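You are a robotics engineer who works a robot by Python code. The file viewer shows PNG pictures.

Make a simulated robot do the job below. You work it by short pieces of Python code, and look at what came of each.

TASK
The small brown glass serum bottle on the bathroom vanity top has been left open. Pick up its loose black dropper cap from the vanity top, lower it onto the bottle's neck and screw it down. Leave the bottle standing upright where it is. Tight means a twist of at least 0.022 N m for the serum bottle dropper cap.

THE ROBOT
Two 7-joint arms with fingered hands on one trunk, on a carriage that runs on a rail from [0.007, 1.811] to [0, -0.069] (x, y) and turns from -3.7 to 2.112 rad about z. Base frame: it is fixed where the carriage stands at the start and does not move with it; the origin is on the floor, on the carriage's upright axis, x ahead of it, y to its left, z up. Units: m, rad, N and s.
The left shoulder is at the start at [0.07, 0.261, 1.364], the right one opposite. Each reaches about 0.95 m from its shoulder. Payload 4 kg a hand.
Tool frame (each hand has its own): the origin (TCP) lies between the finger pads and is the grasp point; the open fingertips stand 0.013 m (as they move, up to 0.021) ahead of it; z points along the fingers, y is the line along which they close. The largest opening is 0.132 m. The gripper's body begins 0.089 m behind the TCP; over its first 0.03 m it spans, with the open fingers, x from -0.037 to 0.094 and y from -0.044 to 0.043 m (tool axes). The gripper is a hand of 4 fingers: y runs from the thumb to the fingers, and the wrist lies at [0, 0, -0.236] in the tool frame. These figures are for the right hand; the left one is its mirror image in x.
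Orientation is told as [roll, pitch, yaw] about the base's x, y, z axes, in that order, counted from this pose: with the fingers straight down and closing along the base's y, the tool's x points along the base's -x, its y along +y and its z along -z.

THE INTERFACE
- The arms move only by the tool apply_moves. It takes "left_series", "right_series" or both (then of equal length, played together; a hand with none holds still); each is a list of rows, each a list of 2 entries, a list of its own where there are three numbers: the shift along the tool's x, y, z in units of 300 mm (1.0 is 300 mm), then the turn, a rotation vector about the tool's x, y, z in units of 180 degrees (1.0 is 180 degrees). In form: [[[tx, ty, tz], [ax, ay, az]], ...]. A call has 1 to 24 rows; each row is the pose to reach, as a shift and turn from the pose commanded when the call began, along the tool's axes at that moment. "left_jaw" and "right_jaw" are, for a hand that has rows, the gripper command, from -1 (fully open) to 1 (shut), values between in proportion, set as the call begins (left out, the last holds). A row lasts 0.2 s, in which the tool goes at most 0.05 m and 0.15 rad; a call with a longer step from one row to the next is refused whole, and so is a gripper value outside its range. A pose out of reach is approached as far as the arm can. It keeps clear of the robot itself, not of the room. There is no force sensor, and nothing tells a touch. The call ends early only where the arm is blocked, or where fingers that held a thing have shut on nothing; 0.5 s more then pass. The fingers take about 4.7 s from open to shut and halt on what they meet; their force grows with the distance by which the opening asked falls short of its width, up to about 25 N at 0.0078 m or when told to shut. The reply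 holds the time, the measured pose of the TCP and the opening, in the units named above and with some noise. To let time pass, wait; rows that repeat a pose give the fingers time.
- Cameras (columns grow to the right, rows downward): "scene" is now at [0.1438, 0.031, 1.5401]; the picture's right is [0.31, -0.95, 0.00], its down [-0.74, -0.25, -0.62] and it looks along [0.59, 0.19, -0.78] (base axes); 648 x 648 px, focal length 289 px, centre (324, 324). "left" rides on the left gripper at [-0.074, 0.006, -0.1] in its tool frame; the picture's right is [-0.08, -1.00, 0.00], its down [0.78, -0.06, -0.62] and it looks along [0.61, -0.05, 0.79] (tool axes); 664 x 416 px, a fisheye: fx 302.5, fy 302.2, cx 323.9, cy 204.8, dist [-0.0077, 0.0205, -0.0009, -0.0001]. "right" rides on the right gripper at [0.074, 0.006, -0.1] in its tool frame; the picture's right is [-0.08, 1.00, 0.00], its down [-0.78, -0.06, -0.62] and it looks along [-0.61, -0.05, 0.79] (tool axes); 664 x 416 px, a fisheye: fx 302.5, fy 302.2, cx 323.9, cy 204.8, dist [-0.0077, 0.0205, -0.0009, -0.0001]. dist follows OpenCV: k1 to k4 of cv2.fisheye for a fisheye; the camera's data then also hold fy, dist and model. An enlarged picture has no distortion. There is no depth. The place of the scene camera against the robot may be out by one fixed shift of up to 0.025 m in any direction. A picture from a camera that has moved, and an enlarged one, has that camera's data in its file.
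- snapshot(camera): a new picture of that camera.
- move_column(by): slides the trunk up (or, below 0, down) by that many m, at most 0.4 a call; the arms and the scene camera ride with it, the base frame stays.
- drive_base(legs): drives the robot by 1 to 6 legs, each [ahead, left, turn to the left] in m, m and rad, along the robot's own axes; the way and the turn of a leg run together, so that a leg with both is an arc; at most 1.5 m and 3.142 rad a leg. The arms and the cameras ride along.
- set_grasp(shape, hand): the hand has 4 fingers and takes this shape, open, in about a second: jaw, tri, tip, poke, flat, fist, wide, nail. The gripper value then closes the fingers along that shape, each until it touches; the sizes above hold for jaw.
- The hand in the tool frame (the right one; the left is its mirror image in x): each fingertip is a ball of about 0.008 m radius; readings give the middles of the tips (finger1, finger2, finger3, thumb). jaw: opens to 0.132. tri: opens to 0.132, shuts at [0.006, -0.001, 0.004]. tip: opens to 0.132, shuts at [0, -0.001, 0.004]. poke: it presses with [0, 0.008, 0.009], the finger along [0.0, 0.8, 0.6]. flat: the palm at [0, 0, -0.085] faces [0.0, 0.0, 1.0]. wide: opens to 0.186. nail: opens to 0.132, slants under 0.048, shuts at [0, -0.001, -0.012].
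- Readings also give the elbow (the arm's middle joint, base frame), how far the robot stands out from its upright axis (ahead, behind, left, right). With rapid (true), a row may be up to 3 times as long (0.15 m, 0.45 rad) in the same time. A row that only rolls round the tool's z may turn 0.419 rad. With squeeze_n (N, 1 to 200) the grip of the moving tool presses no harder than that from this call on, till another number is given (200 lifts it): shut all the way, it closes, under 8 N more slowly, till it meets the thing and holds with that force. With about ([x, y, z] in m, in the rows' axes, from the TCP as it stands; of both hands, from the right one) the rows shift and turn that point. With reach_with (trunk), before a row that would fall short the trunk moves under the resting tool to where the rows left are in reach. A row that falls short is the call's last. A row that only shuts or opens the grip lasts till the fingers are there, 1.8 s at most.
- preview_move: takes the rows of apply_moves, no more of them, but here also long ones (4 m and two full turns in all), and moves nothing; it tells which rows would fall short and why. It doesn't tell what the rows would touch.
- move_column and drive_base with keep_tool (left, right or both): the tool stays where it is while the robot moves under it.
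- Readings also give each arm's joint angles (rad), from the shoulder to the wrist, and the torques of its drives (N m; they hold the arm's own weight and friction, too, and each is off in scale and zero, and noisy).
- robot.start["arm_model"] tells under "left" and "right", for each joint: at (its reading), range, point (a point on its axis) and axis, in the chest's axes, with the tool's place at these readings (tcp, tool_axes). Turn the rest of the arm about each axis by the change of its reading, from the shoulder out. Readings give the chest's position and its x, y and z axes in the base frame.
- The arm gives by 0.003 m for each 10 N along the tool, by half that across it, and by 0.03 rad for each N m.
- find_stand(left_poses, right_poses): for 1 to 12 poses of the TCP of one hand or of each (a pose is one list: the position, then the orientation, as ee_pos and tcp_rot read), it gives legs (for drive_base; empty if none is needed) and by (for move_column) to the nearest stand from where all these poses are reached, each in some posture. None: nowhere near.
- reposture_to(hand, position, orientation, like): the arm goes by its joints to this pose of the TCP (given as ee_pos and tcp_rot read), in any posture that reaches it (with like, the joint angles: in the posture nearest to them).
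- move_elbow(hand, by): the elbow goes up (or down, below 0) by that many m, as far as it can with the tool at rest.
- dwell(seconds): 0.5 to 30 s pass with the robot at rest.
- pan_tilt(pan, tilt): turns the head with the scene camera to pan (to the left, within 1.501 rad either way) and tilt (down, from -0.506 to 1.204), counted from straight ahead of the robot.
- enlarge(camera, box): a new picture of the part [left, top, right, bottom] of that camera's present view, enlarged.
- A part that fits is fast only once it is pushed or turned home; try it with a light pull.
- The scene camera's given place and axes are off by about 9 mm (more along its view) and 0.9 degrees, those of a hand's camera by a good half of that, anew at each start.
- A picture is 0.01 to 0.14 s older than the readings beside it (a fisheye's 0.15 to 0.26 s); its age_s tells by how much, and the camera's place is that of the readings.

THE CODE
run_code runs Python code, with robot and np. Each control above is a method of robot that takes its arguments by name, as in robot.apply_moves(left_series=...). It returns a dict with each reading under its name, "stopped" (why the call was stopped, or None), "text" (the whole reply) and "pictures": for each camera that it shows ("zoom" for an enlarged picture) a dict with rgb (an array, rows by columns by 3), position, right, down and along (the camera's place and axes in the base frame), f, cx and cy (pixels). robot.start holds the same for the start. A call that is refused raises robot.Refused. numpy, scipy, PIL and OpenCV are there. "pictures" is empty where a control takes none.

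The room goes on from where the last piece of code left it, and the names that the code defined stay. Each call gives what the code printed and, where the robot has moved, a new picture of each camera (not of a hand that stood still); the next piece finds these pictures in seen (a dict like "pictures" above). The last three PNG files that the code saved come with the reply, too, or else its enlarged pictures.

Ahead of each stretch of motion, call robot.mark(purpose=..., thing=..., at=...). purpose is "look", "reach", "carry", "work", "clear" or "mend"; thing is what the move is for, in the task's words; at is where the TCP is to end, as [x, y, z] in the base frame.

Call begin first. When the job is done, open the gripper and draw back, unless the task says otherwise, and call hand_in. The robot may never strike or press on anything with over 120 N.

Request:
begin()

```text
The code runs in /workdir/runs/start0.
time_s: 0.0
left_ee_pos: [0.4189, 0.2439, 0.9876]
left_tcp_rot: [0.0, 0.0, 0.0]
left_gripper_width: 0.1317
left_shape: jaw
left_fingertips: [[-0.023, 0.0742, 0.0057], [0.0, 0.0748, 0.0047], [0.0221, 0.0739, 0.0049], [-0.0002, -0.0762, 0.0046]]
left_joint angles: [0.44, 0.738, -0.78, 2.375, 0.922, -1.976, 2.74]
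left_joint torques: [12.18, 5.22, 4.81, 5.16, -0.89, -0.14, 0.11]
left_elbow: [0.2147, 0.4918, 1.1072]
right_ee_pos: [0.6162, -0.1743, 1.0209]
right_tcp_rot: [0.002, 0.0, 0.0]
right_gripper_width: 0.1317
right_shape: jaw
right_fingertips: [[0.0226, 0.0738, 0.0044], [-0.0002, 0.0741, 0.0058], [-0.0237, 0.0745, 0.0052], [-0.0003, -0.0755, 0.0037]]
right_joint angles: [1.134, 0.494, -1.112, 1.3, -2.005, 1.684, 2.264]
right_joint torques: [16.59, 2.28, 8.37, 2.4, 0.7, 0.16, 0.12]
right_elbow: [0.3827, -0.4129, 1.2323]
trunk travel left (down, up): [-0.841, 0.099]
robot x, y, heading: [0.0045, 0.003, 0.004]
stands out: [0.706, 0.218, 2.021, 0.496]
chest position: [0.0002, 0.0004, 1.3651]
chest axes: [[1.0, 0.0, 0.0], [0.0, 1.0, 0.0], [0.0, 0.0, 1.0]]
head pan, tilt: [0.319, 0.902]
at 0 s; pictures: scene, right, left
```

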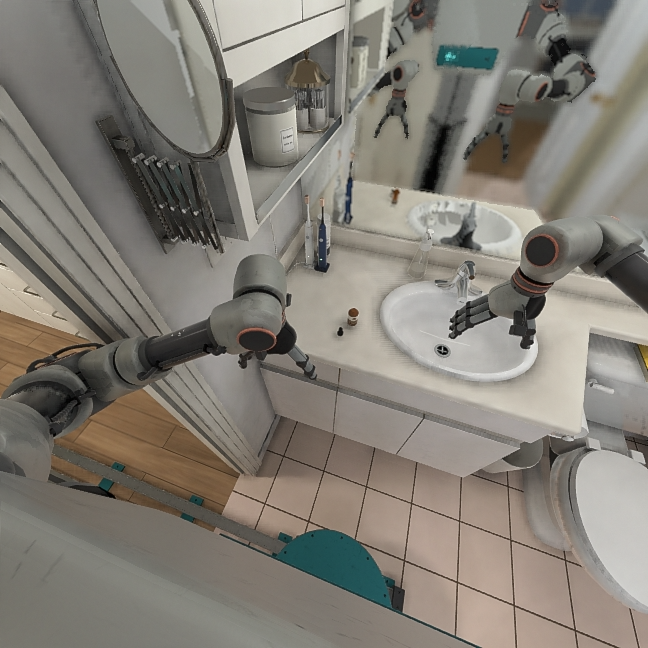

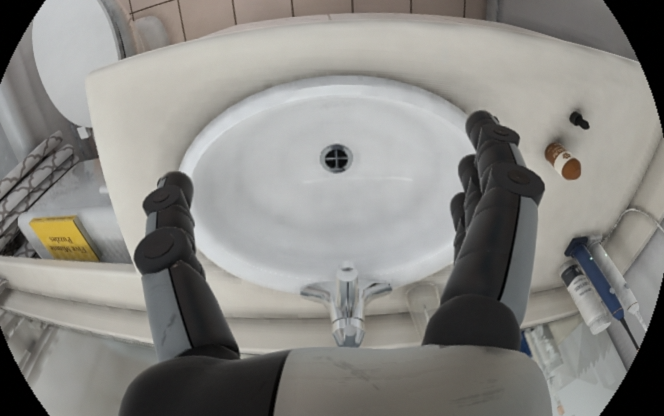

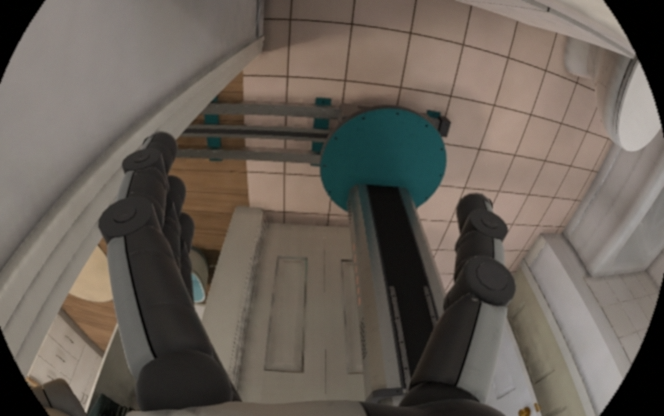

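```python
print(robot.start.keys())
for k,v in robot.start.items():
    if k not in('pictures','text'): print(k,v)
for c,p in robot.start['pictures'].items():
    print(c,{k:v for k,v in p.items() if k!='rgb'})
z1=robot.enlarge(camera='scene',box=[295,270,403,378])
z2=robot.enlarge(camera='right',box=[520,95,615,190])
for z in(z1,z2): print({k:(v if k!='rgb' else v.shape) for k,v in z['pictures']['zoom'].items()})
```

```text
dict_keys(['stopped', 'text', 'time_s', 'left_ee_pos', 'left_tcp_rot', 'left_gripper_width', 'left_shape', 'left_fingertips', 'left_joint angles', 'left_joint torques', 'left_elbow', 'right_ee_pos', 'right_tcp_rot', 'right_gripper_width', 'right_shape', 'right_fingertips', 'right_joint angles', 'right_joint torques', 'right_elbow', 'trunk travel left (down, up)', 'robot x, y, heading', 'stands out', 'chest position', 'chest axes', 'head pan, tilt', 'pictures', 'arm_model'])
stopped None
time_s 0.0
left_ee_pos [0.4189, 0.2439, 0.9876]
left_tcp_rot [0.0, 0.0, 0.0]
left_gripper_width 0.1317
left_shape jaw
left_fingertips [[-0.023, 0.0742, 0.0057], [0.0, 0.0748, 0.0047], [0.0221, 0.0739, 0.0049], [-0.0002, -0.0762, 0.0046]]
left_joint angles [0.44, 0.738, -0.78, 2.375, 0.922, -1.976, 2.74]
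left_joint torques [12.18, 5.22, 4.81, 5.16, -0.89, -0.14, 0.11]
left_elbow [0.2147, 0.4918, 1.1072]
right_ee_pos [0.6162, -0.1743, 1.0209]
right_tcp_rot [0.002, 0.0, 0.0]
right_gripper_width 0.1317
right_shape jaw
right_fingertips [[0.0226, 0.0738, 0.0044], [-0.0002, 0.0741, 0.0058], [-0.0237, 0.0745, 0.0052], [-0.0003, -0.0755, 0.0037]]
right_joint angles [1.134, 0.494, -1.112, 1.3, -2.005, 1.684, 2.264]
right_joint torques [16.59, 2.28, 8.37, 2.4, 0.7, 0.16, 0.12]
right_elbow [0.3827, -0.4129, 1.2323]
trunk travel left (down, up) [-0.841, 0.099]
robot x, y, heading [0.0045, 0.003, 0.004]
stands out [0.706, 0.218, 2.021, 0.496]
chest position [0.0002, 0.0004, 1.3651]
chest axes [[1.0, 0.0, 0.0], [0.0, 1.0, 0.0], [0.0, 0.0, 1.0]]
head pan, tilt [0.319, 0.902]
arm_model {'left': {'at': [0.43947, 0.73827, -0.78016, 2.37487, 0.92206, -1.97641, 2.73982], 'range': [[-1.15192, 2.96706], [-0.40143, 2.56563], [-2.56563, 2.56563], [0.03491, 2.51327], [-2.86234, 2.86234], [-2.00713, 2.00713], [-3.00197, 3.00197]], 'point': [[0.07, 0.1879, 0.0], [0.07, 0.261, 0.0], [0.1052, 0.3362, -0.0748], [0.2137, 0.4955, -0.2533], [0.2776, 0.409, -0.229], [0.418, 0.2443, -0.1403], [0.418, 0.2443, -0.1953]], 'axis': [[0.0, -1.0, 0.0], [0.9049, 0.0, 0.4255], [-0.3147, -0.673, 0.6693], [-0.433, -0.5257, -0.7322], [-0.3594, 0.8456, -0.3946], [-0.9203, -0.3912, -0.0001], [-0.0001, 0.0, 1.0]], 'slides': [False, False, False, False, False, False, False], 'tcp': [0.418, 0.2443, -0.3767], 'tool_axes': [[-1.0, -0.0002, -0.0001], [-0.0002, 1.0, 0.0], [0.0001, 0.0, -1.0]]}, 'right': {'at': [1.13411, 0.49306, -1.1123, 1.30027, -2.00538, 1.68477, 2.26387], 'range': [[-1.15192, 2.96706], [-0.40143, 2.56563], [-2.56563, 2.56563], [0.03491, 2.51327], [-2.86234, 2.86234], [-2.00713, 2.00713], [-3.00197, 3.00197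]], 'point': [[0.07, -0.188, 0.0], [0.07, -0.2611, 0.0], [0.1592, -0.314, -0.0416], [0.3853, -0.4127, -0.1319], [0.4855, -0.3665, -0.1329], [0.6158, -0.1741, -0.1073], [0.6158, -0.1741, -0.1623]], 'axis': [[0.0, -1.0, 0.0], [-0.4229, 0.0, -0.9062], [0.7982, -0.4733, -0.3725], [0.1894, -0.3899, 0.9012], [0.7644, 0.6346, 0.1139], [-0.6388, 0.7694, -0.0001], [0.0001, 0.0, -1.0]], 'slides': [False, False, False, False, False, False, False], 'tcp': [0.6159, -0.1741, -0.3437], 'tool_axes': [[-1.0, 0.0001, -0.0001], [0.0001, 1.0, 0.0], [0.0001, 0.0, -1.0]]}}
scene {'position': array([0.1438, 0.031 , 1.5401]), 'right': array([ 0.3133, -0.9497,  0.    ]), 'down': array([-0.745 , -0.2457, -0.6202]), 'along': array([ 0.589 ,  0.1943, -0.7844]), 'f': 289.2, 'cx': 324.0, 'cy': 324.0, 'age_s': 0.027}
right {'position': array([ 0.5425, -0.1681,  1.1209]), 'right': array([7.75e-02, 9.97e-01, 5.00e-04]), 'down': array([ 0.7847, -0.0613,  0.617 ]), 'along': array([ 0.6151, -0.0474, -0.787 ]), 'f': 302.5, 'cx': 323.9, 'cy': 204.8, 'fy': 302.2, 'dist': array([-0.0077,  0.0205, -0.0009, -0.0001]), 'model': 'fisheye', 'age_s': 0.214}
left {'position': array([0.4911, 0.2503, 1.0862]), 'right': array([ 0.0766, -0.9971,  0.0011]), 'down': array([-0.7862, -0.0597,  0.6151]), 'along': array([-0.6132, -0.048 , -0.7885]), 'f': 302.5, 'cx': 323.9, 'cy': 204.8, 'fy': 302.2, 'dist': array([-0.0077,  0.0205, -0.0009, -0.0001]), 'model': 'fisheye', 'age_s': 0.245}
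{'position': array([0.1438, 0.031 , 1.5401]), 'right': array([ 0.3133, -0.9497,  0.    ]), 'down': array([-0.745 , -0.2457, -0.6202]), 'along': array([ 0.589 ,  0.1943, -0.7844]), 'f': 1735.5, 'cx': 174.0, 'cy': 324.0, 'age_s': 0.027, 'rgb': (648, 648, 3)}
{'position': array([ 0.5425, -0.1681,  1.1209]), 'right': array([7.75e-02, 9.97e-01, 5.00e-04]), 'down': array([ 0.7847, -0.0613,  0.617 ]), 'along': array([ 0.6151, -0.0474, -0.787 ]), 'f': 884.6, 'cx': -670.4, 'cy': 609.1, 'age_s': 0.214, 'rgb': (664, 664, 3)}
at 0 s; pictures: 002_zoom.png, 003_zoom.png
```

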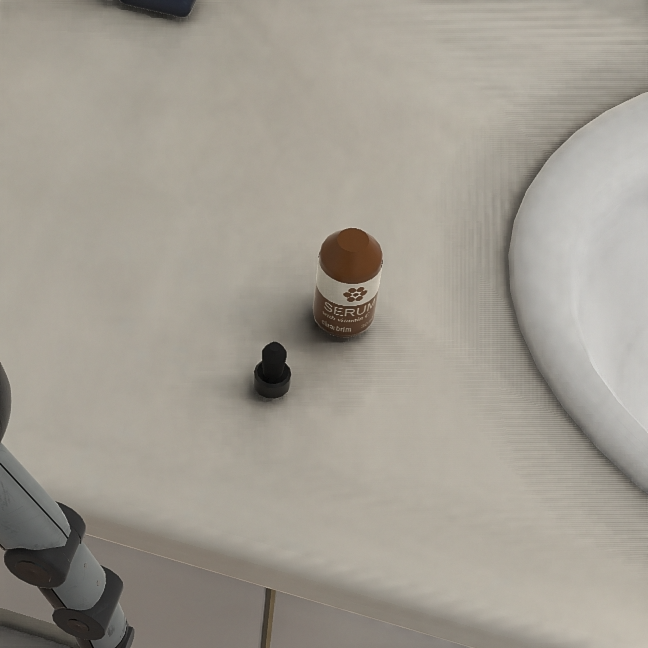

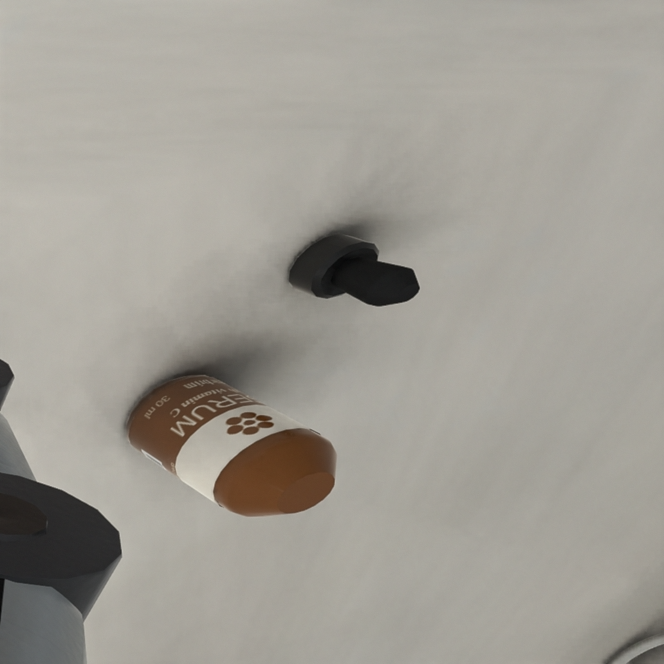

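```python
import cv2
from PIL import Image
from scipy.spatial.transform import Rotation as Rot
def ray(p,u,v):
    if p.get('model')=='fisheye':
        K=np.array([[p['f'],0,p['cx']],[0,p['fy'],p['cy']],[0,0,1.]])
        x,y=cv2.fisheye.undistortPoints(np.array([[[u,v]]],float),K,np.array(p['dist'],float))[0,0]
    else:
        x=(u-p['cx'])/p['f'];y=(v-p['cy'])/p['f']
    d=np.array(p['right'])*x+np.array(p['down'])*y+np.array(p['along'])
    return np.array(p['position']),d/np.linalg.norm(d)
def tri(*rs):
    A=np.zeros((3,3));b=np.zeros(3)
    for o,d in rs:
        M=np.eye(3)-np.outer(d,d);A+=M;b+=M@o
    P=np.linalg.solve(A,b)
    return P,[round(float(np.linalg.norm(np.cross(P-o,d))),4) for o,d in rs]
def onz(r,z):
    o,d=r;return o+d*(z-o[2])/d[2]
def proj(p,P):
    q=np.array(P)-np.array(p['position']);c=np.array([q@p['right'],q@p['down'],q@p['along']]).T
    c=np.atleast_2d(c)
    if p.get('model')=='fisheye':
        K=np.array([[p['f'],0,p['cx']],[0,p['fy'],p['cy']],[0,0,1.]])
        return cv2.fisheye.distortPoints((c[:,:2]/c[:,2:])[None],K,np.array(p['dist'],float))[0]
    return c[:,:2]/c[:,2:]*p['f']+[p['cx'],p['cy']]
np.set_printoptions(precision=4,suppress=True)
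S=z1['pictures']['zoom'];Rr=z2['pictures']['zoom']
print('btop',tri(ray(S,351,238),ray(Rr,306,492)))
print('captip',tri(ray(S,274,346),ray(Rr,414,287)))
print('flower',tri(ray(S,355,294),ray(Rr,249,423)))
S0=robot.start['pictures']['scene'];R0=robot.start['pictures']['right']
print('drain',tri(ray(S0,443,351),ray(R0,336,158)))
def crop(p,box,s,name):
    im=Image.fromarray(np.array(p['rgb'],np.uint8)).crop(box);im=im.resize((im.width*s,im.height*s),Image.BICUBIC);im.save(name)
crop(S,(230,210,430,410),5,'a.png')
crop(Rr,(110,210,440,540),3,'b.png')
```

```text
btop (array([0.7105, 0.1254, 0.8842]), [0.0044, 0.0044])
captip (array([0.6563, 0.1478, 0.8563]), [0.0027, 0.0027])
flower (array([0.6957, 0.1173, 0.8623]), [0.0031, 0.0031])
drain (array([ 0.7363, -0.1681,  0.7727]), [0.0017, 0.0017])
at 0 s; pictures: a.png, b.png
```

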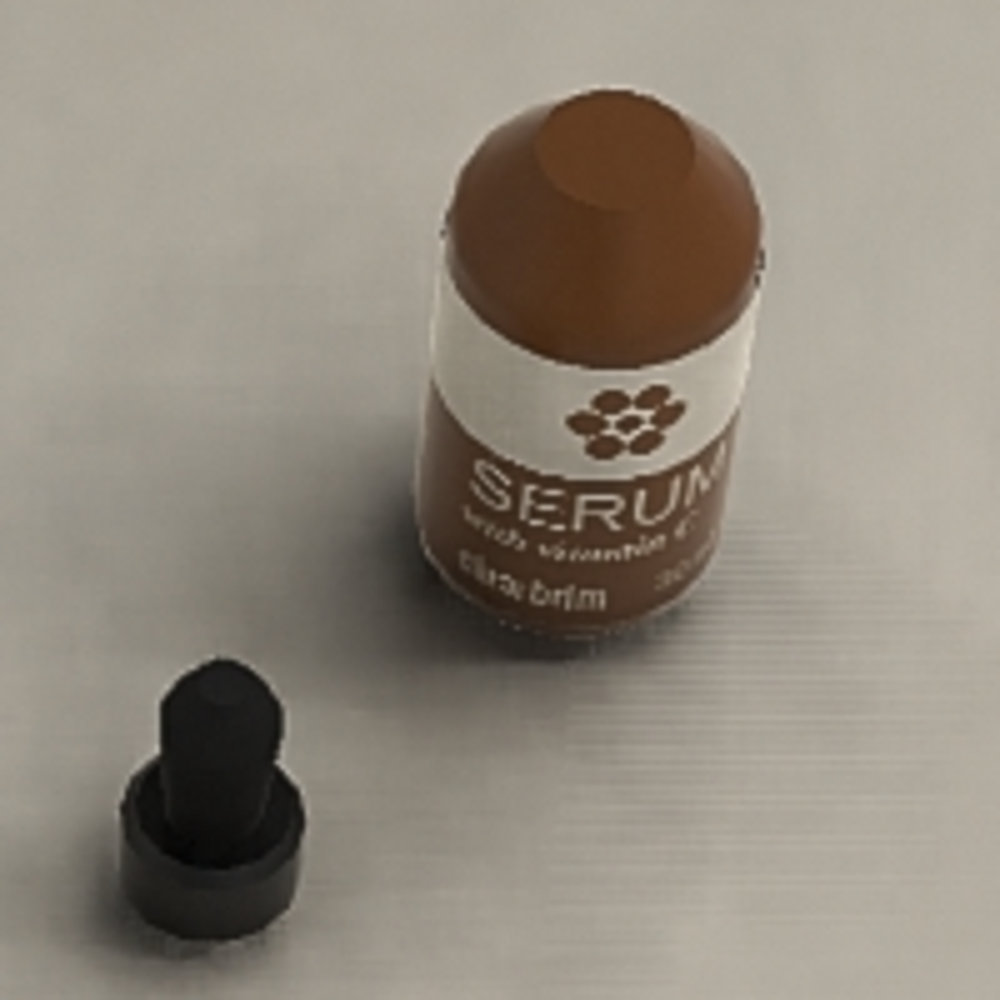

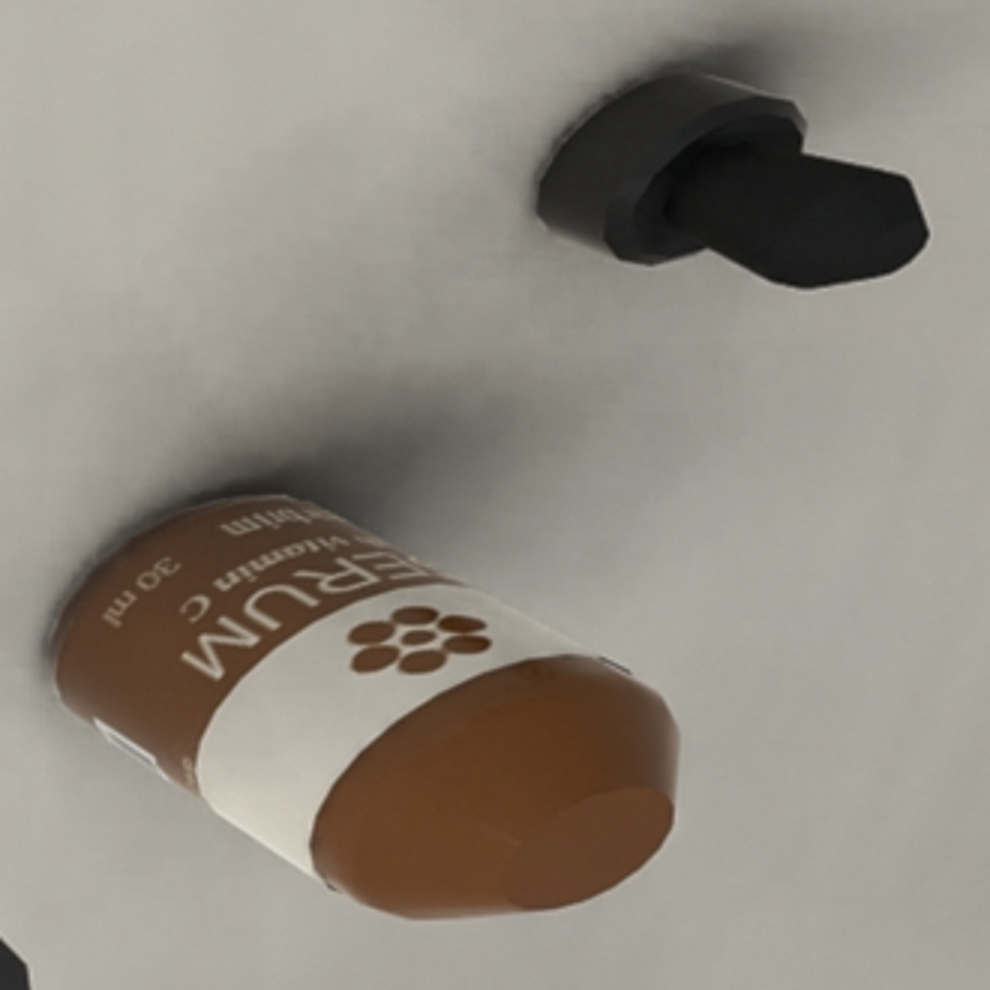

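```python
za=robot.enlarge(camera='scene',box=[160,60,500,400])['pictures']['zoom']
zb=robot.enlarge(camera='scene',box=[400,200,580,380])['pictures']['zoom']
zc=robot.enlarge(camera='right',box=[440,40,650,340])['pictures']['zoom']
for z in(za,zb,zc): print({k:(v if k!='rgb' else v.shape) for k,v in z.items()})
```

```text
{'position': array([0.1438, 0.031 , 1.5401]), 'right': array([ 0.3133, -0.9497,  0.    ]), 'down': array([-0.745 , -0.2457, -0.6202]), 'along': array([ 0.589 ,  0.1943, -0.7844]), 'f': 551.3, 'cx': 312.6, 'cy': 503.2, 'age_s': 0.027, 'rgb': (648, 648, 3)}
{'position': array([0.1438, 0.031 , 1.5401]), 'right': array([ 0.3133, -0.9497,  0.    ]), 'down': array([-0.745 , -0.2457, -0.6202]), 'along': array([ 0.589 ,  0.1943, -0.7844]), 'f': 1041.3, 'cx': -273.6, 'cy': 446.4, 'age_s': 0.027, 'rgb': (648, 648, 3)}
{'position': array([ 0.5425, -0.1681,  1.1209]), 'right': array([0.0775, 0.997 , 0.0005]), 'down': array([ 0.7847, -0.0613,  0.617 ]), 'along': array([ 0.6151, -0.0474, -0.787 ]), 'f': 154.8, 'cx': 331.8, 'cy': 331.8, 'age_s': 0.214, 'rgb': (664, 664, 3)}
at 0 s; pictures: 004_zoom.png, 005_zoom.png, 006_zoom.png
```

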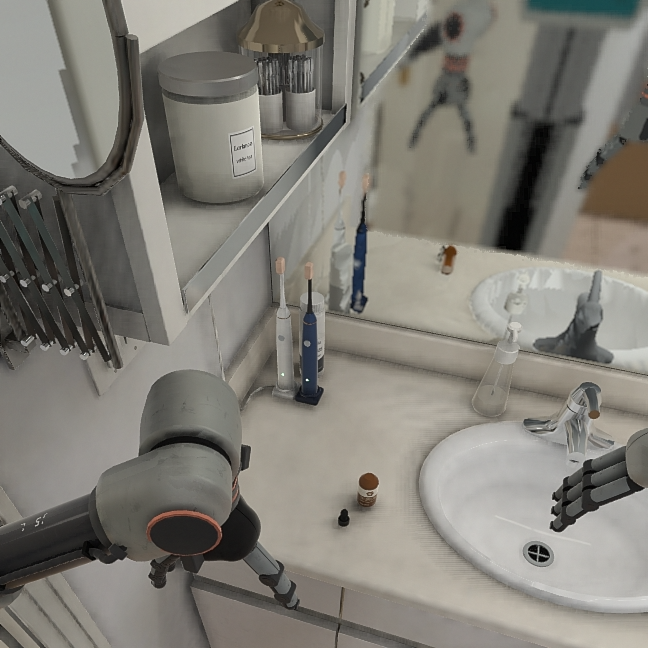

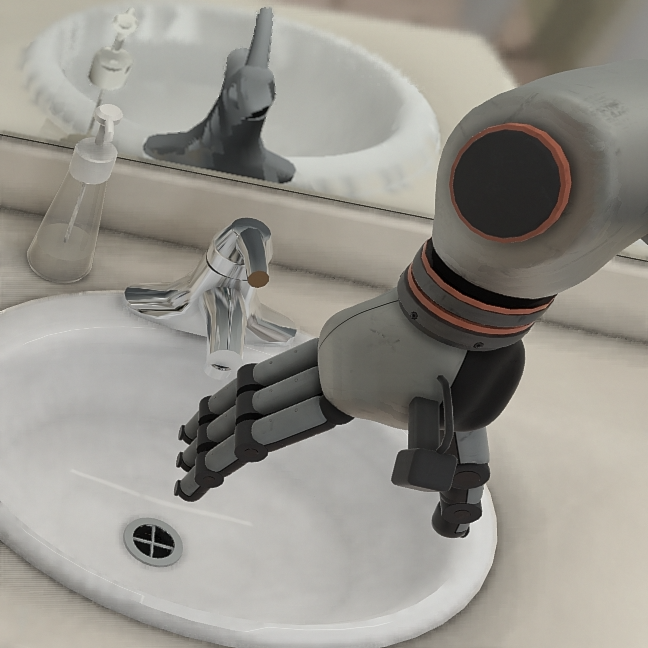

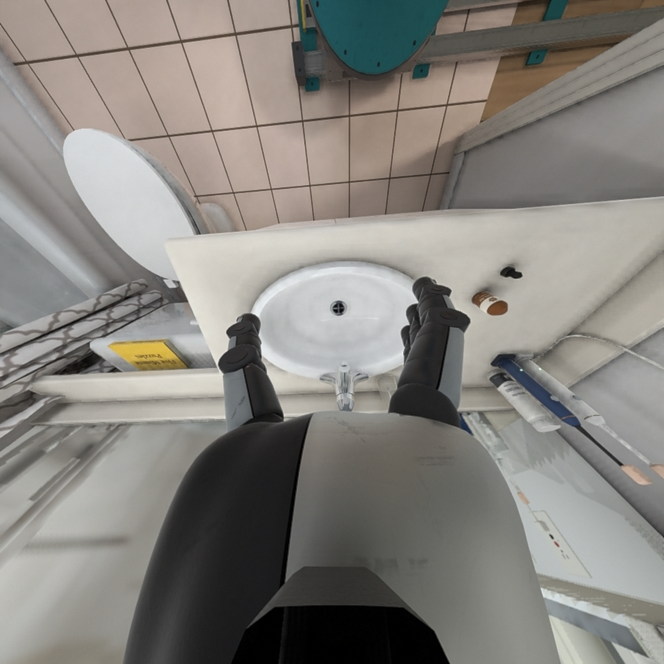

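```python
def onp(r,ax,val):
    o,d=r;return o+d*(val-o[ax])/d[ax]
print('bottle base', tri(ray(S,344,313),ray(Rr,183,415)))
print('cap base', tri(ray(S,272,385),ray(Rr,321,262)))
zt=0.82
for n,uv in dict(backsplash=(400,365),bs2=(560,402),corner=(275,350),leftsplash=(245,400),front1=(300,573),front2=(500,630),soap=(490,405),tooth=(309,396),tooth2=(284,394),sinkL=(419,470),sinkF=(540,600),faucet=(570,430)).items():
    print(n,onz(ray(za,*uv),zt))
for n,uv in dict(front1=(500,210),front2=(640,200),leftsplash=(620,265),leftsplash2=(560,320),sinkF=(340,262)).items():
    print(n,onz(ray(zc,*uv),zt))
for xw in (1.03,1.06,1.09):
    print(xw,'mirror corner',onp(ray(za,272,300),0,xw),'cab far',onp(ray(za,348,122),0,xw))
    P=onp(ray(za,348,122),0,xw)
    print('  cab near',onz(ray(za,170,343),P[2]), onz(ray(za,120,335),P[2]))
print('faucet spout',tri(ray(zb,224,362),ray(R0,347,273)),'handle',tri(ray(zb,258,278),ray(R0,349,345)))
print('toothbrush top',tri(ray(za,310,268),ray(zc,638,476)))
```

```text
bottle base (array([0.7066, 0.1235, 0.8331]), [0.0023, 0.0023])
cap base (array([0.657 , 0.1476, 0.8252]), [0.0013, 0.0013])
backsplash [1.0889 0.1516 0.82  ]
bs2 [ 1.0742 -0.1696  0.82  ]
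corner [1.0552 0.4161 0.82  ]
leftsplash [0.8873 0.4154 0.82  ]
front1 [0.5506 0.1853 0.82  ]
front2 [ 0.5509 -0.1127  0.82  ]
soap [ 1.0227 -0.0412  0.82  ]
tooth [0.9377 0.3003 0.82  ]
tooth2 [0.9279 0.3491 0.82  ]
sinkL [0.8131 0.0559 0.82  ]
sinkF [ 0.6173 -0.1629  0.82  ]
faucet [ 0.9994 -0.1911  0.82  ]
front1 [0.5619 0.0884 0.82  ]
front2 [0.5657 0.2885 0.82  ]
leftsplash [0.6628 0.3567 0.82  ]
leftsplash2 [0.7843 0.3472 0.82  ]
sinkF [ 0.6175 -0.1588  0.82  ]
1.03 mirror corner [1.03   0.4051 0.9541] cab far [1.03   0.27   1.2598]
  cab near [0.4799 0.2682 1.2598] [0.4767 0.314  1.2598]
1.06 mirror corner [1.06   0.4177 0.9343] cab far [1.06   0.2781 1.2503]
  cab near [0.4912 0.2762 1.2503] [0.4879 0.3236 1.2503]
1.09 mirror corner [1.09   0.4304 0.9144] cab far [1.09   0.2862 1.2409]
  cab near [0.5026 0.2843 1.2409] [0.4992 0.3332 1.2409]
faucet spout (array([ 0.8016, -0.1654,  0.9238]), [0.0092, 0.0092]) handle (array([ 0.8463, -0.1684,  0.9825]), [0.0054, 0.0054])
toothbrush top (array([0.9291, 0.3009, 1.0764]), [0.012, 0.012])
at 0 s; pictures: none, as the robot has not moved
```

```python
L0=robot.start['pictures']['left']
for uv in [(240,476),(256,474),(278,418)]: print('frame floor',onz(ray(S0,*uv),0))
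for uv in [(243,68),(262,48),(262,210),(235,210)]: print('frame floor L',onz(ray(L0,*uv),0))
for uv in [(100,122),(212,265),(165,250)]: print('mirror mount',onp(ray(S0,*uv),1,0.42))
for y in (0.22,0.28,0.34): print('mag mirror',onp(ray(S0,205,160),1,y),onp(ray(S0,232,80),1,y),onp(ray(S0,222,252),1,y))
AM=robot.start['arm_model']
R0m=np.diag([-1.,1,-1])
def rpy2R(r): return Rot.from_euler('xyz',r).as_matrix()@R0m
def R2rpy(R): return Rot.from_matrix(R@R0m.T).as_euler('xyz')
def fk(h,q,cp=np.array([0,0,1.3651]),cR=np.eye(3)):
    m=AM[h];R=np.eye(3);t=np.zeros(3);pts=[];axs=[]
    for i in range(7):
        p=np.array(m['point'][i]);a=np.array(m['axis'][i]);a/=np.linalg.norm(a)
        pts.append(cR@(R@p+t)+cp);axs.append(cR@R@a)
        Ri=Rot.from_rotvec(a*(q[i]-m['at'][i])).as_matrix()
        t=R@(p-Ri@p)+t;R=R@Ri
    return cR@(R@np.array(m['tcp'])+t)+cp,cR@R@np.array(m['tool_axes']).T,np.array(pts),np.array(axs)
def rows_from(p0,Ra,poses):
    return [[list(map(float,Ra.T@(np.array(p)-p0)/0.3)),list(map(float,Rot.from_matrix(Ra.T@R).as_rotvec()/np.pi))] for p,R in poses]
st=robot.start
pL=np.array(st['left_ee_pos']);RL=rpy2R(st['left_tcp_rot']);pR=np.array(st['right_ee_pos']);RR=rpy2R(st['right_tcp_rot'])
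r=robot.preview_move(left_series=rows_from(pL,RL,[([0.5,0.15,0.93],rpy2R([0,0,0.2])),([0.657,0.148,0.88],rpy2R([0,0,0.5])),([0.657,0.148,0.835],rpy2R([0,0,0.5])),([0.657,0.148,0.92],rpy2R([0,0,0.5])),([0.71,0.125,0.9],rpy2R([0,0,0.5]))]))
print(r['text'])
def holdR(az,pitch,hand):
    z=np.array([np.cos(az)*np.cos(pitch),np.sin(az)*np.cos(pitch),-np.sin(pitch)])
    up=np.array([np.cos(az)*np.sin(pitch),np.sin(az)*np.sin(pitch),np.cos(pitch)])
    x=up if hand=='right' else -up
    return np.column_stack([x,np.cross(z,x),z])
print(robot.find_stand(left_poses=[[0.657,0.148,0.835,0,0,0.5],[0.71,0.125,0.9,0,0,0.5]],right_poses=[[0.71,0.125,0.855]+list(R2rpy(holdR(1.0,0.25,'right')))])['text'])
print(robot.find_stand(right_poses=[[0.657,0.148,0.835,0,0,-1.5],[0.71,0.125,0.9,0,0,-1.5]],left_poses=[[0.71,0.125,0.855]+list(R2rpy(holdR(-0.45,0.25,'left')))])['text'])
```

```text
frame floor [0.2914 0.504  0.    ]
frame floor [0.3233 0.435  0.    ]
frame floor [0.6077 0.4457 0.    ]
frame floor L [0.2506 0.5241 0.    ]
frame floor L [0.3259 0.4541 0.    ]
frame floor L [-0.4064  0.4709  0.    ]
frame floor L [-0.417   0.6034  0.    ]
mirror mount [0.4499 0.42   1.4161]
mirror mount [0.5375 0.42   1.1221]
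mirror mount [0.447  0.42   1.2278]
mag mirror [0.3741 0.22   1.4272] [0.444 0.22  1.47 ] [0.3563 0.22   1.3384]
mag mirror [0.4472 0.28   1.3914] [0.5394 0.28   1.4477] [0.4238 0.28   1.2744]
mag mirror [0.5203 0.34   1.3555] [0.6347 0.34   1.4254] [0.4913 0.34   1.2104]
every row is in reach
left fingertips at the last pose, as now bent (base frame): [[0.694, 0.201, 0.895], [0.674, 0.19, 0.895], [0.653, 0.179, 0.895], [0.746, 0.059, 0.896]]
legs: []
by: -0.3
legs: [[0.0005, 0.1464, 0.0], [0.0, 0.0, 0.262]]
by: -0.2
at 0 s; pictures: scene
```

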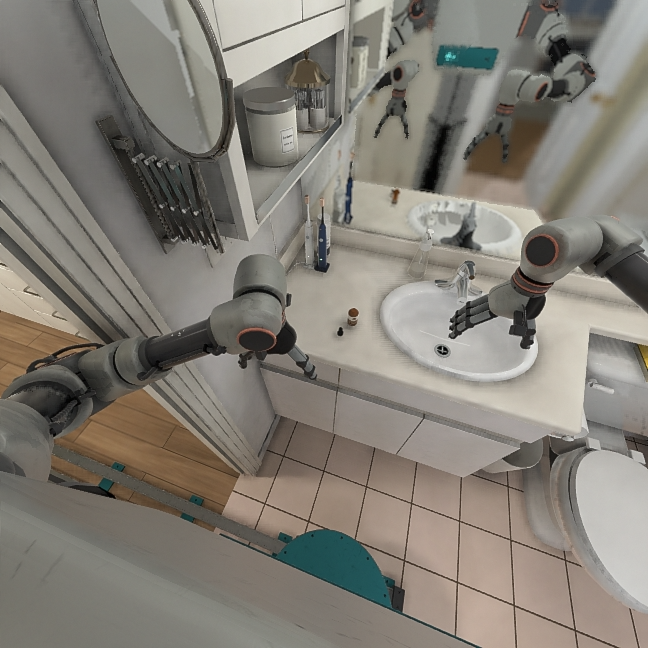

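```python
from scipy.optimize import least_squares
def Rz(a): return Rot.from_euler('z',a).as_matrix()
def ik(h,p,R,q0,cp,cR,w=0.01):
    def f(q):
        P,Rm,_,_=fk(h,q,cp,cR)
        return np.r_[(P-p)*10,Rot.from_matrix(Rm@R.T).as_rotvec()*2,w*(q-q0)]
    s=least_squares(f,q0);return s.x,np.linalg.norm(s.fun[:6])
from scipy.spatial.transform import Slerp
for turn,dz in [(0.35,-0.15),(0.42,-0.1),(0.42,-0.15),(0.5,-0.15)]:
    cp=np.array([0,0,1.3651+dz]);cR=Rz(turn)
    print('--',turn,dz)
    q=np.array(st['right_joint angles'])
    q,e=ik('right',pR,RR,q,np.array([0,0,1.3651]),cR);print('R after turn',q,fk('right',q,np.array([0,0,1.3651]),cR)[2][3])
    for P in ([0.657,0.148,0.835],[0.71,0.125,0.92],[0.71,0.125,0.898]):
        q,e=ik('right',np.array(P),RR,q,cp,cR);print('R',q,round(e,3),fk('right',q,cp,cR)[2][3])
    q=np.array(st['left_joint angles'])
    q,e=ik('left',pL,RL,q,np.array([0,0,1.3651]),cR);print('L after turn',q,fk('left',q,np.array([0,0,1.3651]),cR)[2][3])
    Rh=holdR(-0.45,0.26,'left');Pg=np.array([0.71,0.125,0.855]);Pw=Pg-0.14*Rh[:,2]
    sl=Slerp([0,1],Rot.from_matrix([RL,Rh]))
    p0=pL+[0,0,dz]
    for s in np.linspace(0,1,11):
        q,e=ik('left',p0+(Pw-p0)*s,sl(s).as_matrix(),q,cp,cR)
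        if round(s*10)%2==0: print('L',round(s,1),q,round(e,3),fk('left',q,cp,cR)[2][[3,5]].ravel())
    q,e=ik('left',Pg,Rh,q,cp,cR);print('L g',q,round(e,3),fk('left',q,cp,cR)[2][[3,5]].ravel())
```

```text
-- 0.35 -0.15
R after turn [ 0.9589  1.05   -1.0264  1.6591 -1.8585  1.5921  2.4451] [ 0.4307 -0.4506  1.2585]
R [ 1.1782  0.197  -1.1481  0.8886 -2.0785  1.5736  2.5283] 0.0 [ 0.4972 -0.1442  1.085 ]
R [ 1.3236  0.2061 -1.1029  0.7612 -2.038   1.6668  2.3952] 0.0 [ 0.5127 -0.1428  1.1381]
R [ 1.2964  0.2004 -1.1091  0.7439 -2.0482  1.6316  2.386 ] 0.0 [ 0.51   -0.1415  1.1281]
L after turn [ 0.7093  0.3478 -1.0464  2.0558  0.8712 -2.0075  2.5455] [0.1726 0.4489 1.1025]
L 0.0 [ 0.7093  0.3478 -1.0464  2.0558  0.8712 -2.0075  2.5455] 0.0 [0.1726 0.4489 0.9525 0.4189 0.2439 1.074 ]
L 0.2 [ 0.6858  0.3954 -1.0791  2.1231  0.6872 -1.7895  2.4501] 0.0 [0.1574 0.461  0.9502 0.3932 0.248  1.0765]
L 0.4 [ 0.6363  0.4389 -1.1016  2.1453  0.4963 -1.5274  2.3598] 0.0 [0.1362 0.4693 0.9428 0.373  0.2555 1.0632]
L 0.6 [ 0.567   0.4662 -1.1043  2.1098  0.3135 -1.2154  2.2788] 0.0 [0.1128 0.4708 0.9314 0.3625 0.2649 1.036 ]
L 0.8 [ 0.4903  0.459  -1.0777  2.0071  0.1511 -0.8578  2.2086] 0.0 [0.0936 0.4614 0.9167 0.3648 0.2747 0.9976]
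L 1.0 [ 0.4201  0.396  -1.0115  1.8337  0.0255 -0.467   2.1282] 0.0 [0.0853 0.4359 0.8987 0.3825 0.2832 0.9518]
L g [ 0.5996  0.066  -1.0345  1.278   0.0726 -0.2846  2.0545] 0.0 [0.1875 0.3439 0.9158 0.5043 0.2244 0.9158]
-- 0.42 -0.1
R after turn [ 0.9311  1.1739 -1.0425  1.7158 -1.8107  1.5321  2.4731] [ 0.4386 -0.455   1.2769]
R [ 1.1098  0.2899 -1.1822  0.9199 -2.0647  1.4869  2.5542] 0.0 [ 0.506  -0.1462  1.1132]
R [ 1.2433  0.3236 -1.1383  0.8484 -2.014   1.5956  2.4416] 0.0 [ 0.5248 -0.1518  1.161 ]
R [ 1.2177  0.3132 -1.1437  0.8205 -2.0246  1.5582  2.428 ] 0.0 [ 0.5214 -0.1491  1.1516]
L after turn [ 0.7457  0.2737 -1.089   1.9882  0.8655 -1.9968  2.5058] [0.1639 0.4402 1.106 ]
L 0.0 [ 0.7458  0.2737 -1.089   1.9882  0.8655 -1.9968  2.5058] 0.0 [0.1639 0.4402 1.006  0.4189 0.2439 1.124 ]
L 0.2 [ 0.7113  0.3259 -1.1299  2.0456  0.6771 -1.7546  2.4073] 0.0 [0.1448 0.4518 0.9996 0.3932 0.248  1.1165]
L 0.4 [ 0.6512  0.3723 -1.1583  2.054   0.4841 -1.4678  2.317 ] 0.0 [0.1201 0.4587 0.9884 0.373  0.2555 1.0932]
L 0.6 [ 0.5733  0.3985 -1.164   1.9983  0.3015 -1.1305  2.2373] 0.0 [0.0945 0.4574 0.974  0.3625 0.2649 1.056 ]
L 0.8 [ 0.4895  0.3834 -1.1344  1.8668  0.1413 -0.7473  2.1656] 0.0 [0.075  0.4432 0.957  0.3648 0.2747 1.0076]
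L 1.0 [ 0.4163  0.3054 -1.0595  1.6554  0.031  -0.3296  2.0669] 0.0 [0.0695 0.4111 0.9388 0.3825 0.2832 0.9518]
L g [ 0.6073 -0.0583 -1.0762  1.0293  0.1152 -0.1138  1.9717] 0.0 [0.1817 0.3131 0.9695 0.5043 0.2244 0.9158]
-- 0.42 -0.15
R after turn [ 0.9311  1.1739 -1.0425  1.7158 -1.8107  1.5321  2.4731] [ 0.4386 -0.455   1.2769]
R [ 1.1678  0.3194 -1.1723  1.0001 -2.0308  1.5727  2.5933] 0.0 [ 0.516  -0.1536  1.084 ]
R [ 1.3073  0.339  -1.1292  0.8901 -1.9849  1.6746  2.4643] 0.0 [ 0.5313 -0.1551  1.134 ]
R [ 1.2794  0.334  -1.1358  0.875  -1.9957  1.6395  2.4561] 0.0 [ 0.5287 -0.1542  1.1239]
L after turn [ 0.7457  0.2737 -1.089   1.9882  0.8655 -1.9968  2.5058] [0.1639 0.4402 1.106 ]
L 0.0 [ 0.7458  0.2737 -1.089   1.9882  0.8655 -1.9968  2.5058] 0.0 [0.1639 0.4402 0.956  0.4189 0.2439 1.074 ]
L 0.2 [ 0.7226  0.3221 -1.1186  2.0594  0.6924 -1.7776  2.414 ] 0.0 [0.1485 0.4521 0.9524 0.3932 0.248  1.0765]
L 0.4 [ 0.675   0.3664 -1.1395  2.0853  0.5122 -1.5154  2.3252] 0.0 [0.1275 0.46   0.9438 0.373  0.2555 1.0632]
L 0.6 [ 0.6083  0.3947 -1.1424  2.0534  0.3402 -1.2045  2.242 ] 0.0 [0.1047 0.4608 0.9313 0.3625 0.2649 1.036 ]
L 0.8 [ 0.5348  0.3897 -1.1189  1.9539  0.1911 -0.8481  2.1648] 0.0 [0.0865 0.451  0.9164 0.3648 0.2747 0.9976]
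L 1.0 [ 0.4707  0.3336 -1.0635  1.7827  0.0838 -0.4575  2.075 ] 0.0 [0.0802 0.427  0.9003 0.3825 0.2832 0.9518]
L g [ 0.6388 -0.0089 -1.0846  1.2005  0.1421 -0.2569  1.9953] 0.0 [0.1836 0.3339 0.9249 0.5043 0.2244 0.9158]
-- 0.5 -0.15
R after turn [ 0.9212  1.3214 -1.0985  1.7746 -1.7506  1.4426  2.4982] [ 0.4471 -0.4568  1.3044]
R [ 1.1694  0.4592 -1.2219  1.1126 -1.9612  1.5503  2.6646] 0.0 [ 0.5371 -0.1622  1.0894]
R [ 1.3036  0.4887 -1.1796  1.0158 -1.9091  1.6615  2.5357] 0.0 [ 0.5509 -0.1667  1.1361]
R [ 1.2748  0.4838 -1.1865  1.002  -1.9204  1.6262  2.5283] 0.0 [ 0.5486 -0.166   1.1261]
L after turn [ 0.7823  0.1893 -1.1345  1.9095  0.8604 -1.9805  2.4595] [0.154  0.4297 1.1111]
L 0.0 [ 0.7823  0.1893 -1.1345  1.9095  0.8604 -1.9805  2.4595] 0.0 [0.154  0.4297 0.9611 0.4189 0.2439 1.074 ]
L 0.2 [ 0.7589  0.2385 -1.1602  1.9854  0.6991 -1.7606  2.372 ] 0.0 [0.1382 0.4415 0.9561 0.3932 0.248  1.0765]
L 0.4 [ 0.7125  0.2837 -1.1788  2.0155  0.5307 -1.4986  2.2848] 0.0 [0.1174 0.4488 0.9461 0.373  0.2555 1.0632]
L 0.6 [ 0.648   0.3128 -1.1815  1.9873  0.3711 -1.1892  2.1992] 0.0 [0.0954 0.4488 0.9326 0.3625 0.2649 1.036 ]
L 0.8 [ 0.5779  0.31   -1.1612  1.8912  0.2374 -0.8344  2.114 ] 0.0 [0.0784 0.4386 0.9174 0.3648 0.2747 0.9976]
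L 1.0 [ 0.5219  0.2606 -1.1188  1.7223  0.1527 -0.4441  2.0138] 0.0 [0.0744 0.4165 0.9036 0.3825 0.2832 0.9518]
L g [ 0.6834 -0.0967 -1.1467  1.1055  0.234  -0.22    1.9258] 0.0 [0.1799 0.3224 0.9378 0.5043 0.2244 0.9158]
at 0 s; pictures: none, as the robot has not moved
```

```python
robot.mark(purpose='reach',thing='black dropper cap',at=[0.657,0.148,0.835])
def show(r,keys=None):
    print('t',r.get('time_s'),'stopped',r['stopped'])
    for h in('left','right'):
        print(h,r[h+'_ee_pos'],r[h+'_tcp_rot'],'w',r[h+'_gripper_width'],'q',r[h+'_joint angles'],'elb',r[h+'_elbow'])
        print('   tips',r[h+'_fingertips'],'tau',r[h+'_joint torques'])
    print(r.get('robot x, y, heading'),r.get('chest position'))
r=robot.drive_base(legs=[[0,0,0.46]],keep_tool='both');show(r);print(r['text'][:300])
r_turn=r
if r['stopped'] is None:
    s=robot.snapshot(camera='scene')['pictures']['scene']
    u,v=proj(s,[0.685,0.135,0.85])[0];print(u,v)
    S1=robot.enlarge(camera='scene',box=[int(u-54),int(v-54),int(u+54),int(v+54)])['pictures']['zoom']
    r=robot.move_column(by=-0.1);show(r)
    s=robot.snapshot(camera='scene');print(s.keys());s=s['pictures']['scene']
    u,v=proj(s,[0.685,0.135,0.85])[0];print(u,v)
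    S2=robot.enlarge(camera='scene',box=[int(u-54),int(v-54),int(u+54),int(v+54)])['pictures']['zoom']
```

```text
t 4.3 stopped None
left [0.4194, 0.2415, 0.9872] [0.001, -0.002, -0.009] w 0.1317 q [0.768, 0.237, -1.121, 1.955, 0.867, -1.984, 2.487] elb [0.1618, 0.4354, 1.109]
   tips [[-0.023, 0.0742, 0.0057], [0.0, 0.0748, 0.0047], [0.0221, 0.0739, 0.0049], [-0.0002, -0.0762, 0.0046]] tau [18.46, -2.89, 5.43, 5.17, -0.98, -0.15, 0.07]
right [0.614, -0.1777, 1.02] [-0.002, -0.002, -0.005] w 0.1317 q [0.84, 1.23, -0.958, 1.751, -1.81, 1.525, 2.482] elb [0.4375, -0.4552, 1.2783]
   tips [[0.0226, 0.0738, 0.0044], [-0.0002, 0.0741, 0.0058], [-0.0237, 0.0745, 0.0052], [-0.0003, -0.0755, 0.0037]] tau [10.23, 13.03, 9.19, 1.45, 0.68, 0.2, 0.13]
[0.0022, -0.0002, 0.453] [-0.0003, -0.0001, 1.3655]
time_s: 4.3
left_ee_pos: [0.4194, 0.2415, 0.9872]
left_tcp_rot: [0.001, -0.002, -0.009]
left_gripper_width: 0.1317
left_shape: jaw
left_fingertips: [[-0.023, 0.0742, 0.0057], [0.0, 0.0748, 0.0047], [0.0221, 0.0739, 0.0049], [-0.0002, -0.0762, 0.0046]]
left_joint angles: [0.768, 0.237, -1.121, 1.955,
454.139383242216 354.077339760818
t 6.1 stopped None
left [0.4186, 0.2411, 0.8871] [0.001, -0.002, -0.009] w 0.1317 q [0.77, 0.237, -1.119, 1.957, 0.869, -1.984, 2.489] elb [0.1598, 0.4366, 1.0092]
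   tips [[-0.023, 0.0742, 0.0057], [0.0, 0.0748, 0.0047], [0.0221, 0.0739, 0.0049], [-0.0002, -0.0762, 0.0046]] tau [17.47, -2.36, 4.85, 5.01, -1.02, -0.1, 0.08]
right [0.6161, -0.1771, 0.92] [-0.002, -0.002, -0.005] w 0.1317 q [0.841, 1.232, -0.958, 1.751, -1.808, 1.525, 2.482] elb [0.4361, -0.4583, 1.1801]
   tips [[0.0226, 0.0738, 0.0044], [-0.0002, 0.0741, 0.0058], [-0.0237, 0.0745, 0.0052], [-0.0003, -0.0755, 0.0037]] tau [9.48, 12.55, 8.52, 1.2, 0.65, 0.04, 0.07]
[0.0022, -0.0002, 0.453] [0.0001, -0.0002, 1.2643]
dict_keys(['stopped', 'text', 'taken', 'pictures'])
468.1501376209094 332.85761327686424
at 6 s; pictures: scene, right, left, 013_zoom.png, 016_zoom.png
```

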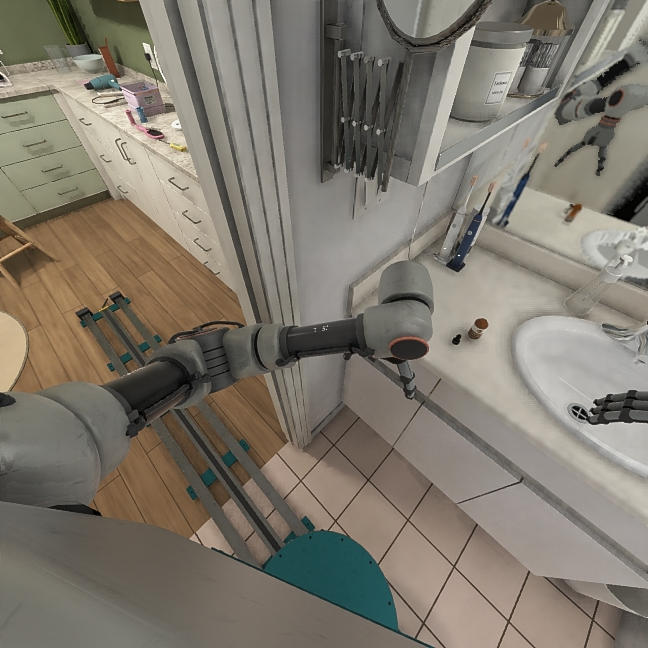

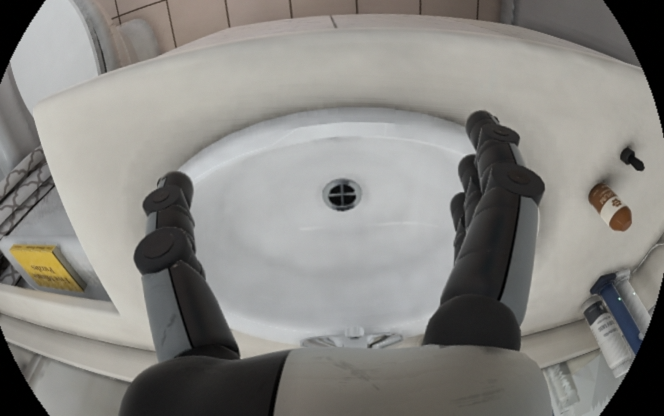

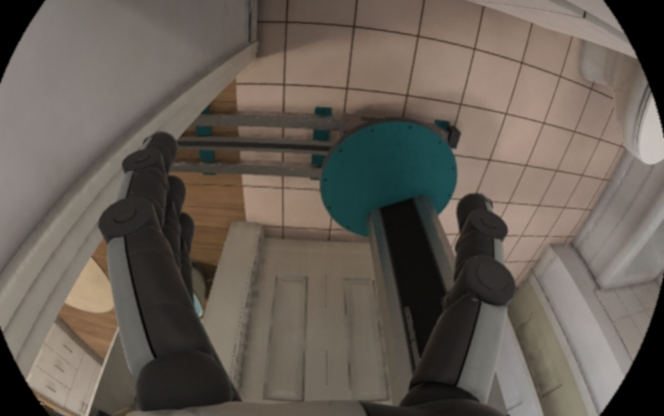

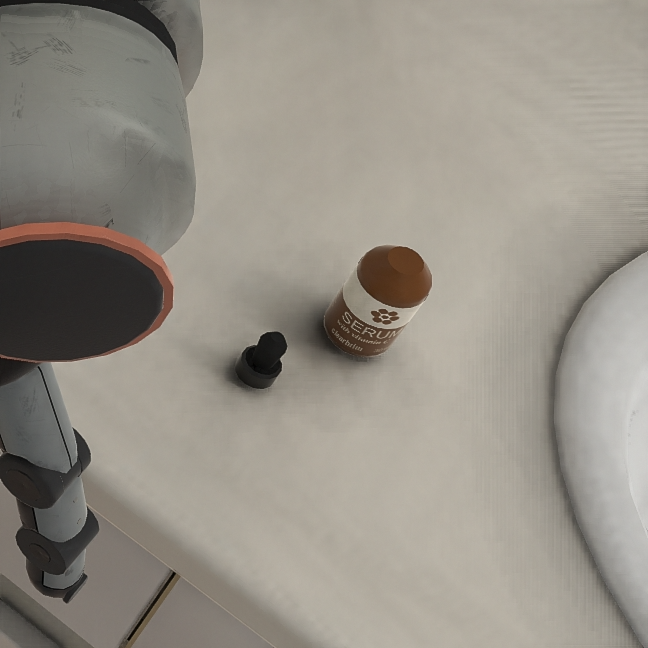

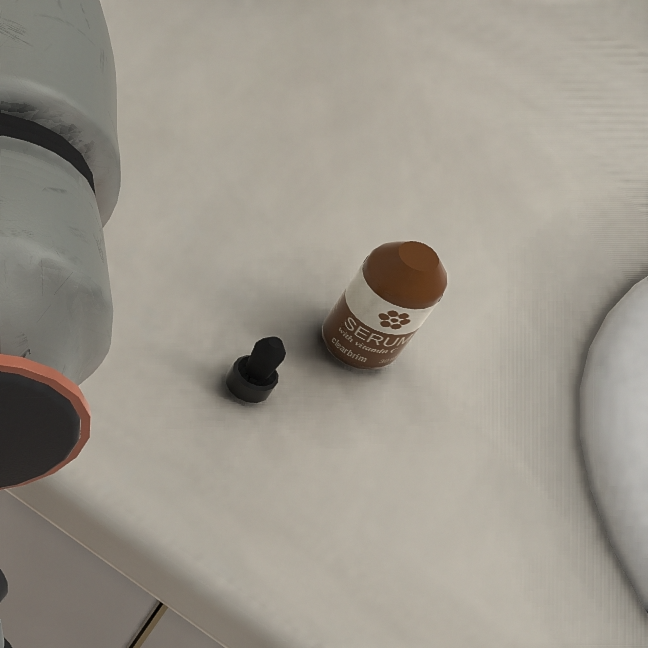

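```python
def zoom(cam,P,half):
    s=robot.snapshot(camera=cam)['pictures'][cam]
    u,v=proj(s,P)[0];H,W=s['rgb'].shape[:2]
    u=min(max(u,half),W-half);v=min(max(v,half),H-half)
    return robot.enlarge(camera=cam,box=[int(u-half),int(v-half),int(u-half)+2*half,int(v-half)+2*half])['pictures']['zoom']
for i in range(4):
    s=robot.snapshot(camera='right');p=s['pictures']['right'];print(p['position'],p['along'],p['right'])
print(s['text'])
R1=zoom('right',[0.69,0.135,0.85],46)
print({k:v for k,v in R1.items() if k!='rgb'})
pR=np.array(r['right_ee_pos']);RR=rpy2R(r['right_tcp_rot']);pL=np.array(r['left_ee_pos']);RL=rpy2R(r['left_tcp_rot'])
tgt=np.array([0.657,0.148,0.91])
for yawE in (5.3,5.4,5.5):
    poses=[(pR+(tgt-pR)*s,rpy2R([0,0,yawE*s])) for s in np.linspace(0,1,9)[1:]]+[([0.657,0.148,0.835],rpy2R([0,0,yawE])),([0.657,0.148,0.91],rpy2R([0,0,yawE])),([0.71,0.125,0.91],rpy2R([0,0,yawE])),([0.71,0.125,0.897],rpy2R([0,0,yawE]))]
    pv=robot.preview_move(right_series=rows_from(pR,RR,poses));print(yawE,pv['text']);print(pv.keys())
```

```text
[ 0.5426 -0.1708  1.0204] [ 0.6164 -0.051  -0.7858] [ 0.0811  0.9967 -0.0012]
[ 0.5426 -0.1708  1.0204] [ 0.6164 -0.051  -0.7858] [ 0.0811  0.9967 -0.0012]
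[ 0.5426 -0.1708  1.0204] [ 0.6164 -0.051  -0.7858] [ 0.0811  0.9967 -0.0012]
[ 0.5426 -0.1708  1.0204] [ 0.6164 -0.051  -0.7858] [ 0.0811  0.9967 -0.0012]
taken
{'position': array([ 0.5426, -0.1708,  1.0204]), 'right': array([ 0.0811,  0.9967, -0.0012]), 'down': array([ 0.7833, -0.063 ,  0.6185]), 'along': array([ 0.6164, -0.051 , -0.7858]), 'f': 696.1, 'cx': -742.2, 'cy': 369.0, 'age_s': 0.205}
5.3 right hand would fall short: row 5, 6, 7, 8, 9, 10, 11, 12 (row 5: joint 6, 7 at its end (1 is at the shoulder); short by 0.018 m and 2.374 rad; another posture of the arm reaches the last pose; with reach_with the robot looks for a place from which the rows are in reach)
right fingertips at the last pose, as now bent (base frame): [[0.757, 0.185, 0.892], [0.77, 0.166, 0.892], [0.783, 0.146, 0.892], [0.646, 0.083, 0.893]]
dict_keys(['stopped', 'text', 'right hand would fall short', 'right fingertips at the last pose, as now bent (base frame)', 'pictures'])
5.4 right hand would fall short: row 5, 6, 7, 8, 9, 10, 11, 12 (row 5: joint 6, 7 at its end (1 is at the shoulder); short by 0.017 m and 2.304 rad; another posture of the arm reaches the last pose; with reach_with the robot looks for a place from which the rows are in reach)
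right fingertips at the last pose, as now bent (base frame): [[0.751, 0.189, 0.892], [0.765, 0.172, 0.892], [0.78, 0.154, 0.892], [0.65, 0.077, 0.893]]
dict_keys(['stopped', 'text', 'right hand would fall short', 'right fingertips at the last pose, as now bent (base frame)', 'pictures'])
5.5 right hand would fall short: row 5, 6, 7, 8, 9, 10 (row 5: joint 6, 7 at its end (1 is at the shoulder); short by 0.017 m and 2.234 rad; another posture of the arm reaches the last pose; with reach_with the robot looks for a place from which the rows are in reach)
right fingertips at the last pose, as now bent (base frame): [[0.744, 0.193, 0.892], [0.76, 0.177, 0.892], [0.777, 0.161, 0.892], [0.655, 0.071, 0.893]]
dict_keys(['stopped', 'text', 'right hand would fall short', 'right fingertips at the last pose, as now bent (base frame)', 'pictures'])
at 6 s; pictures: scene, 023_zoom.png
```

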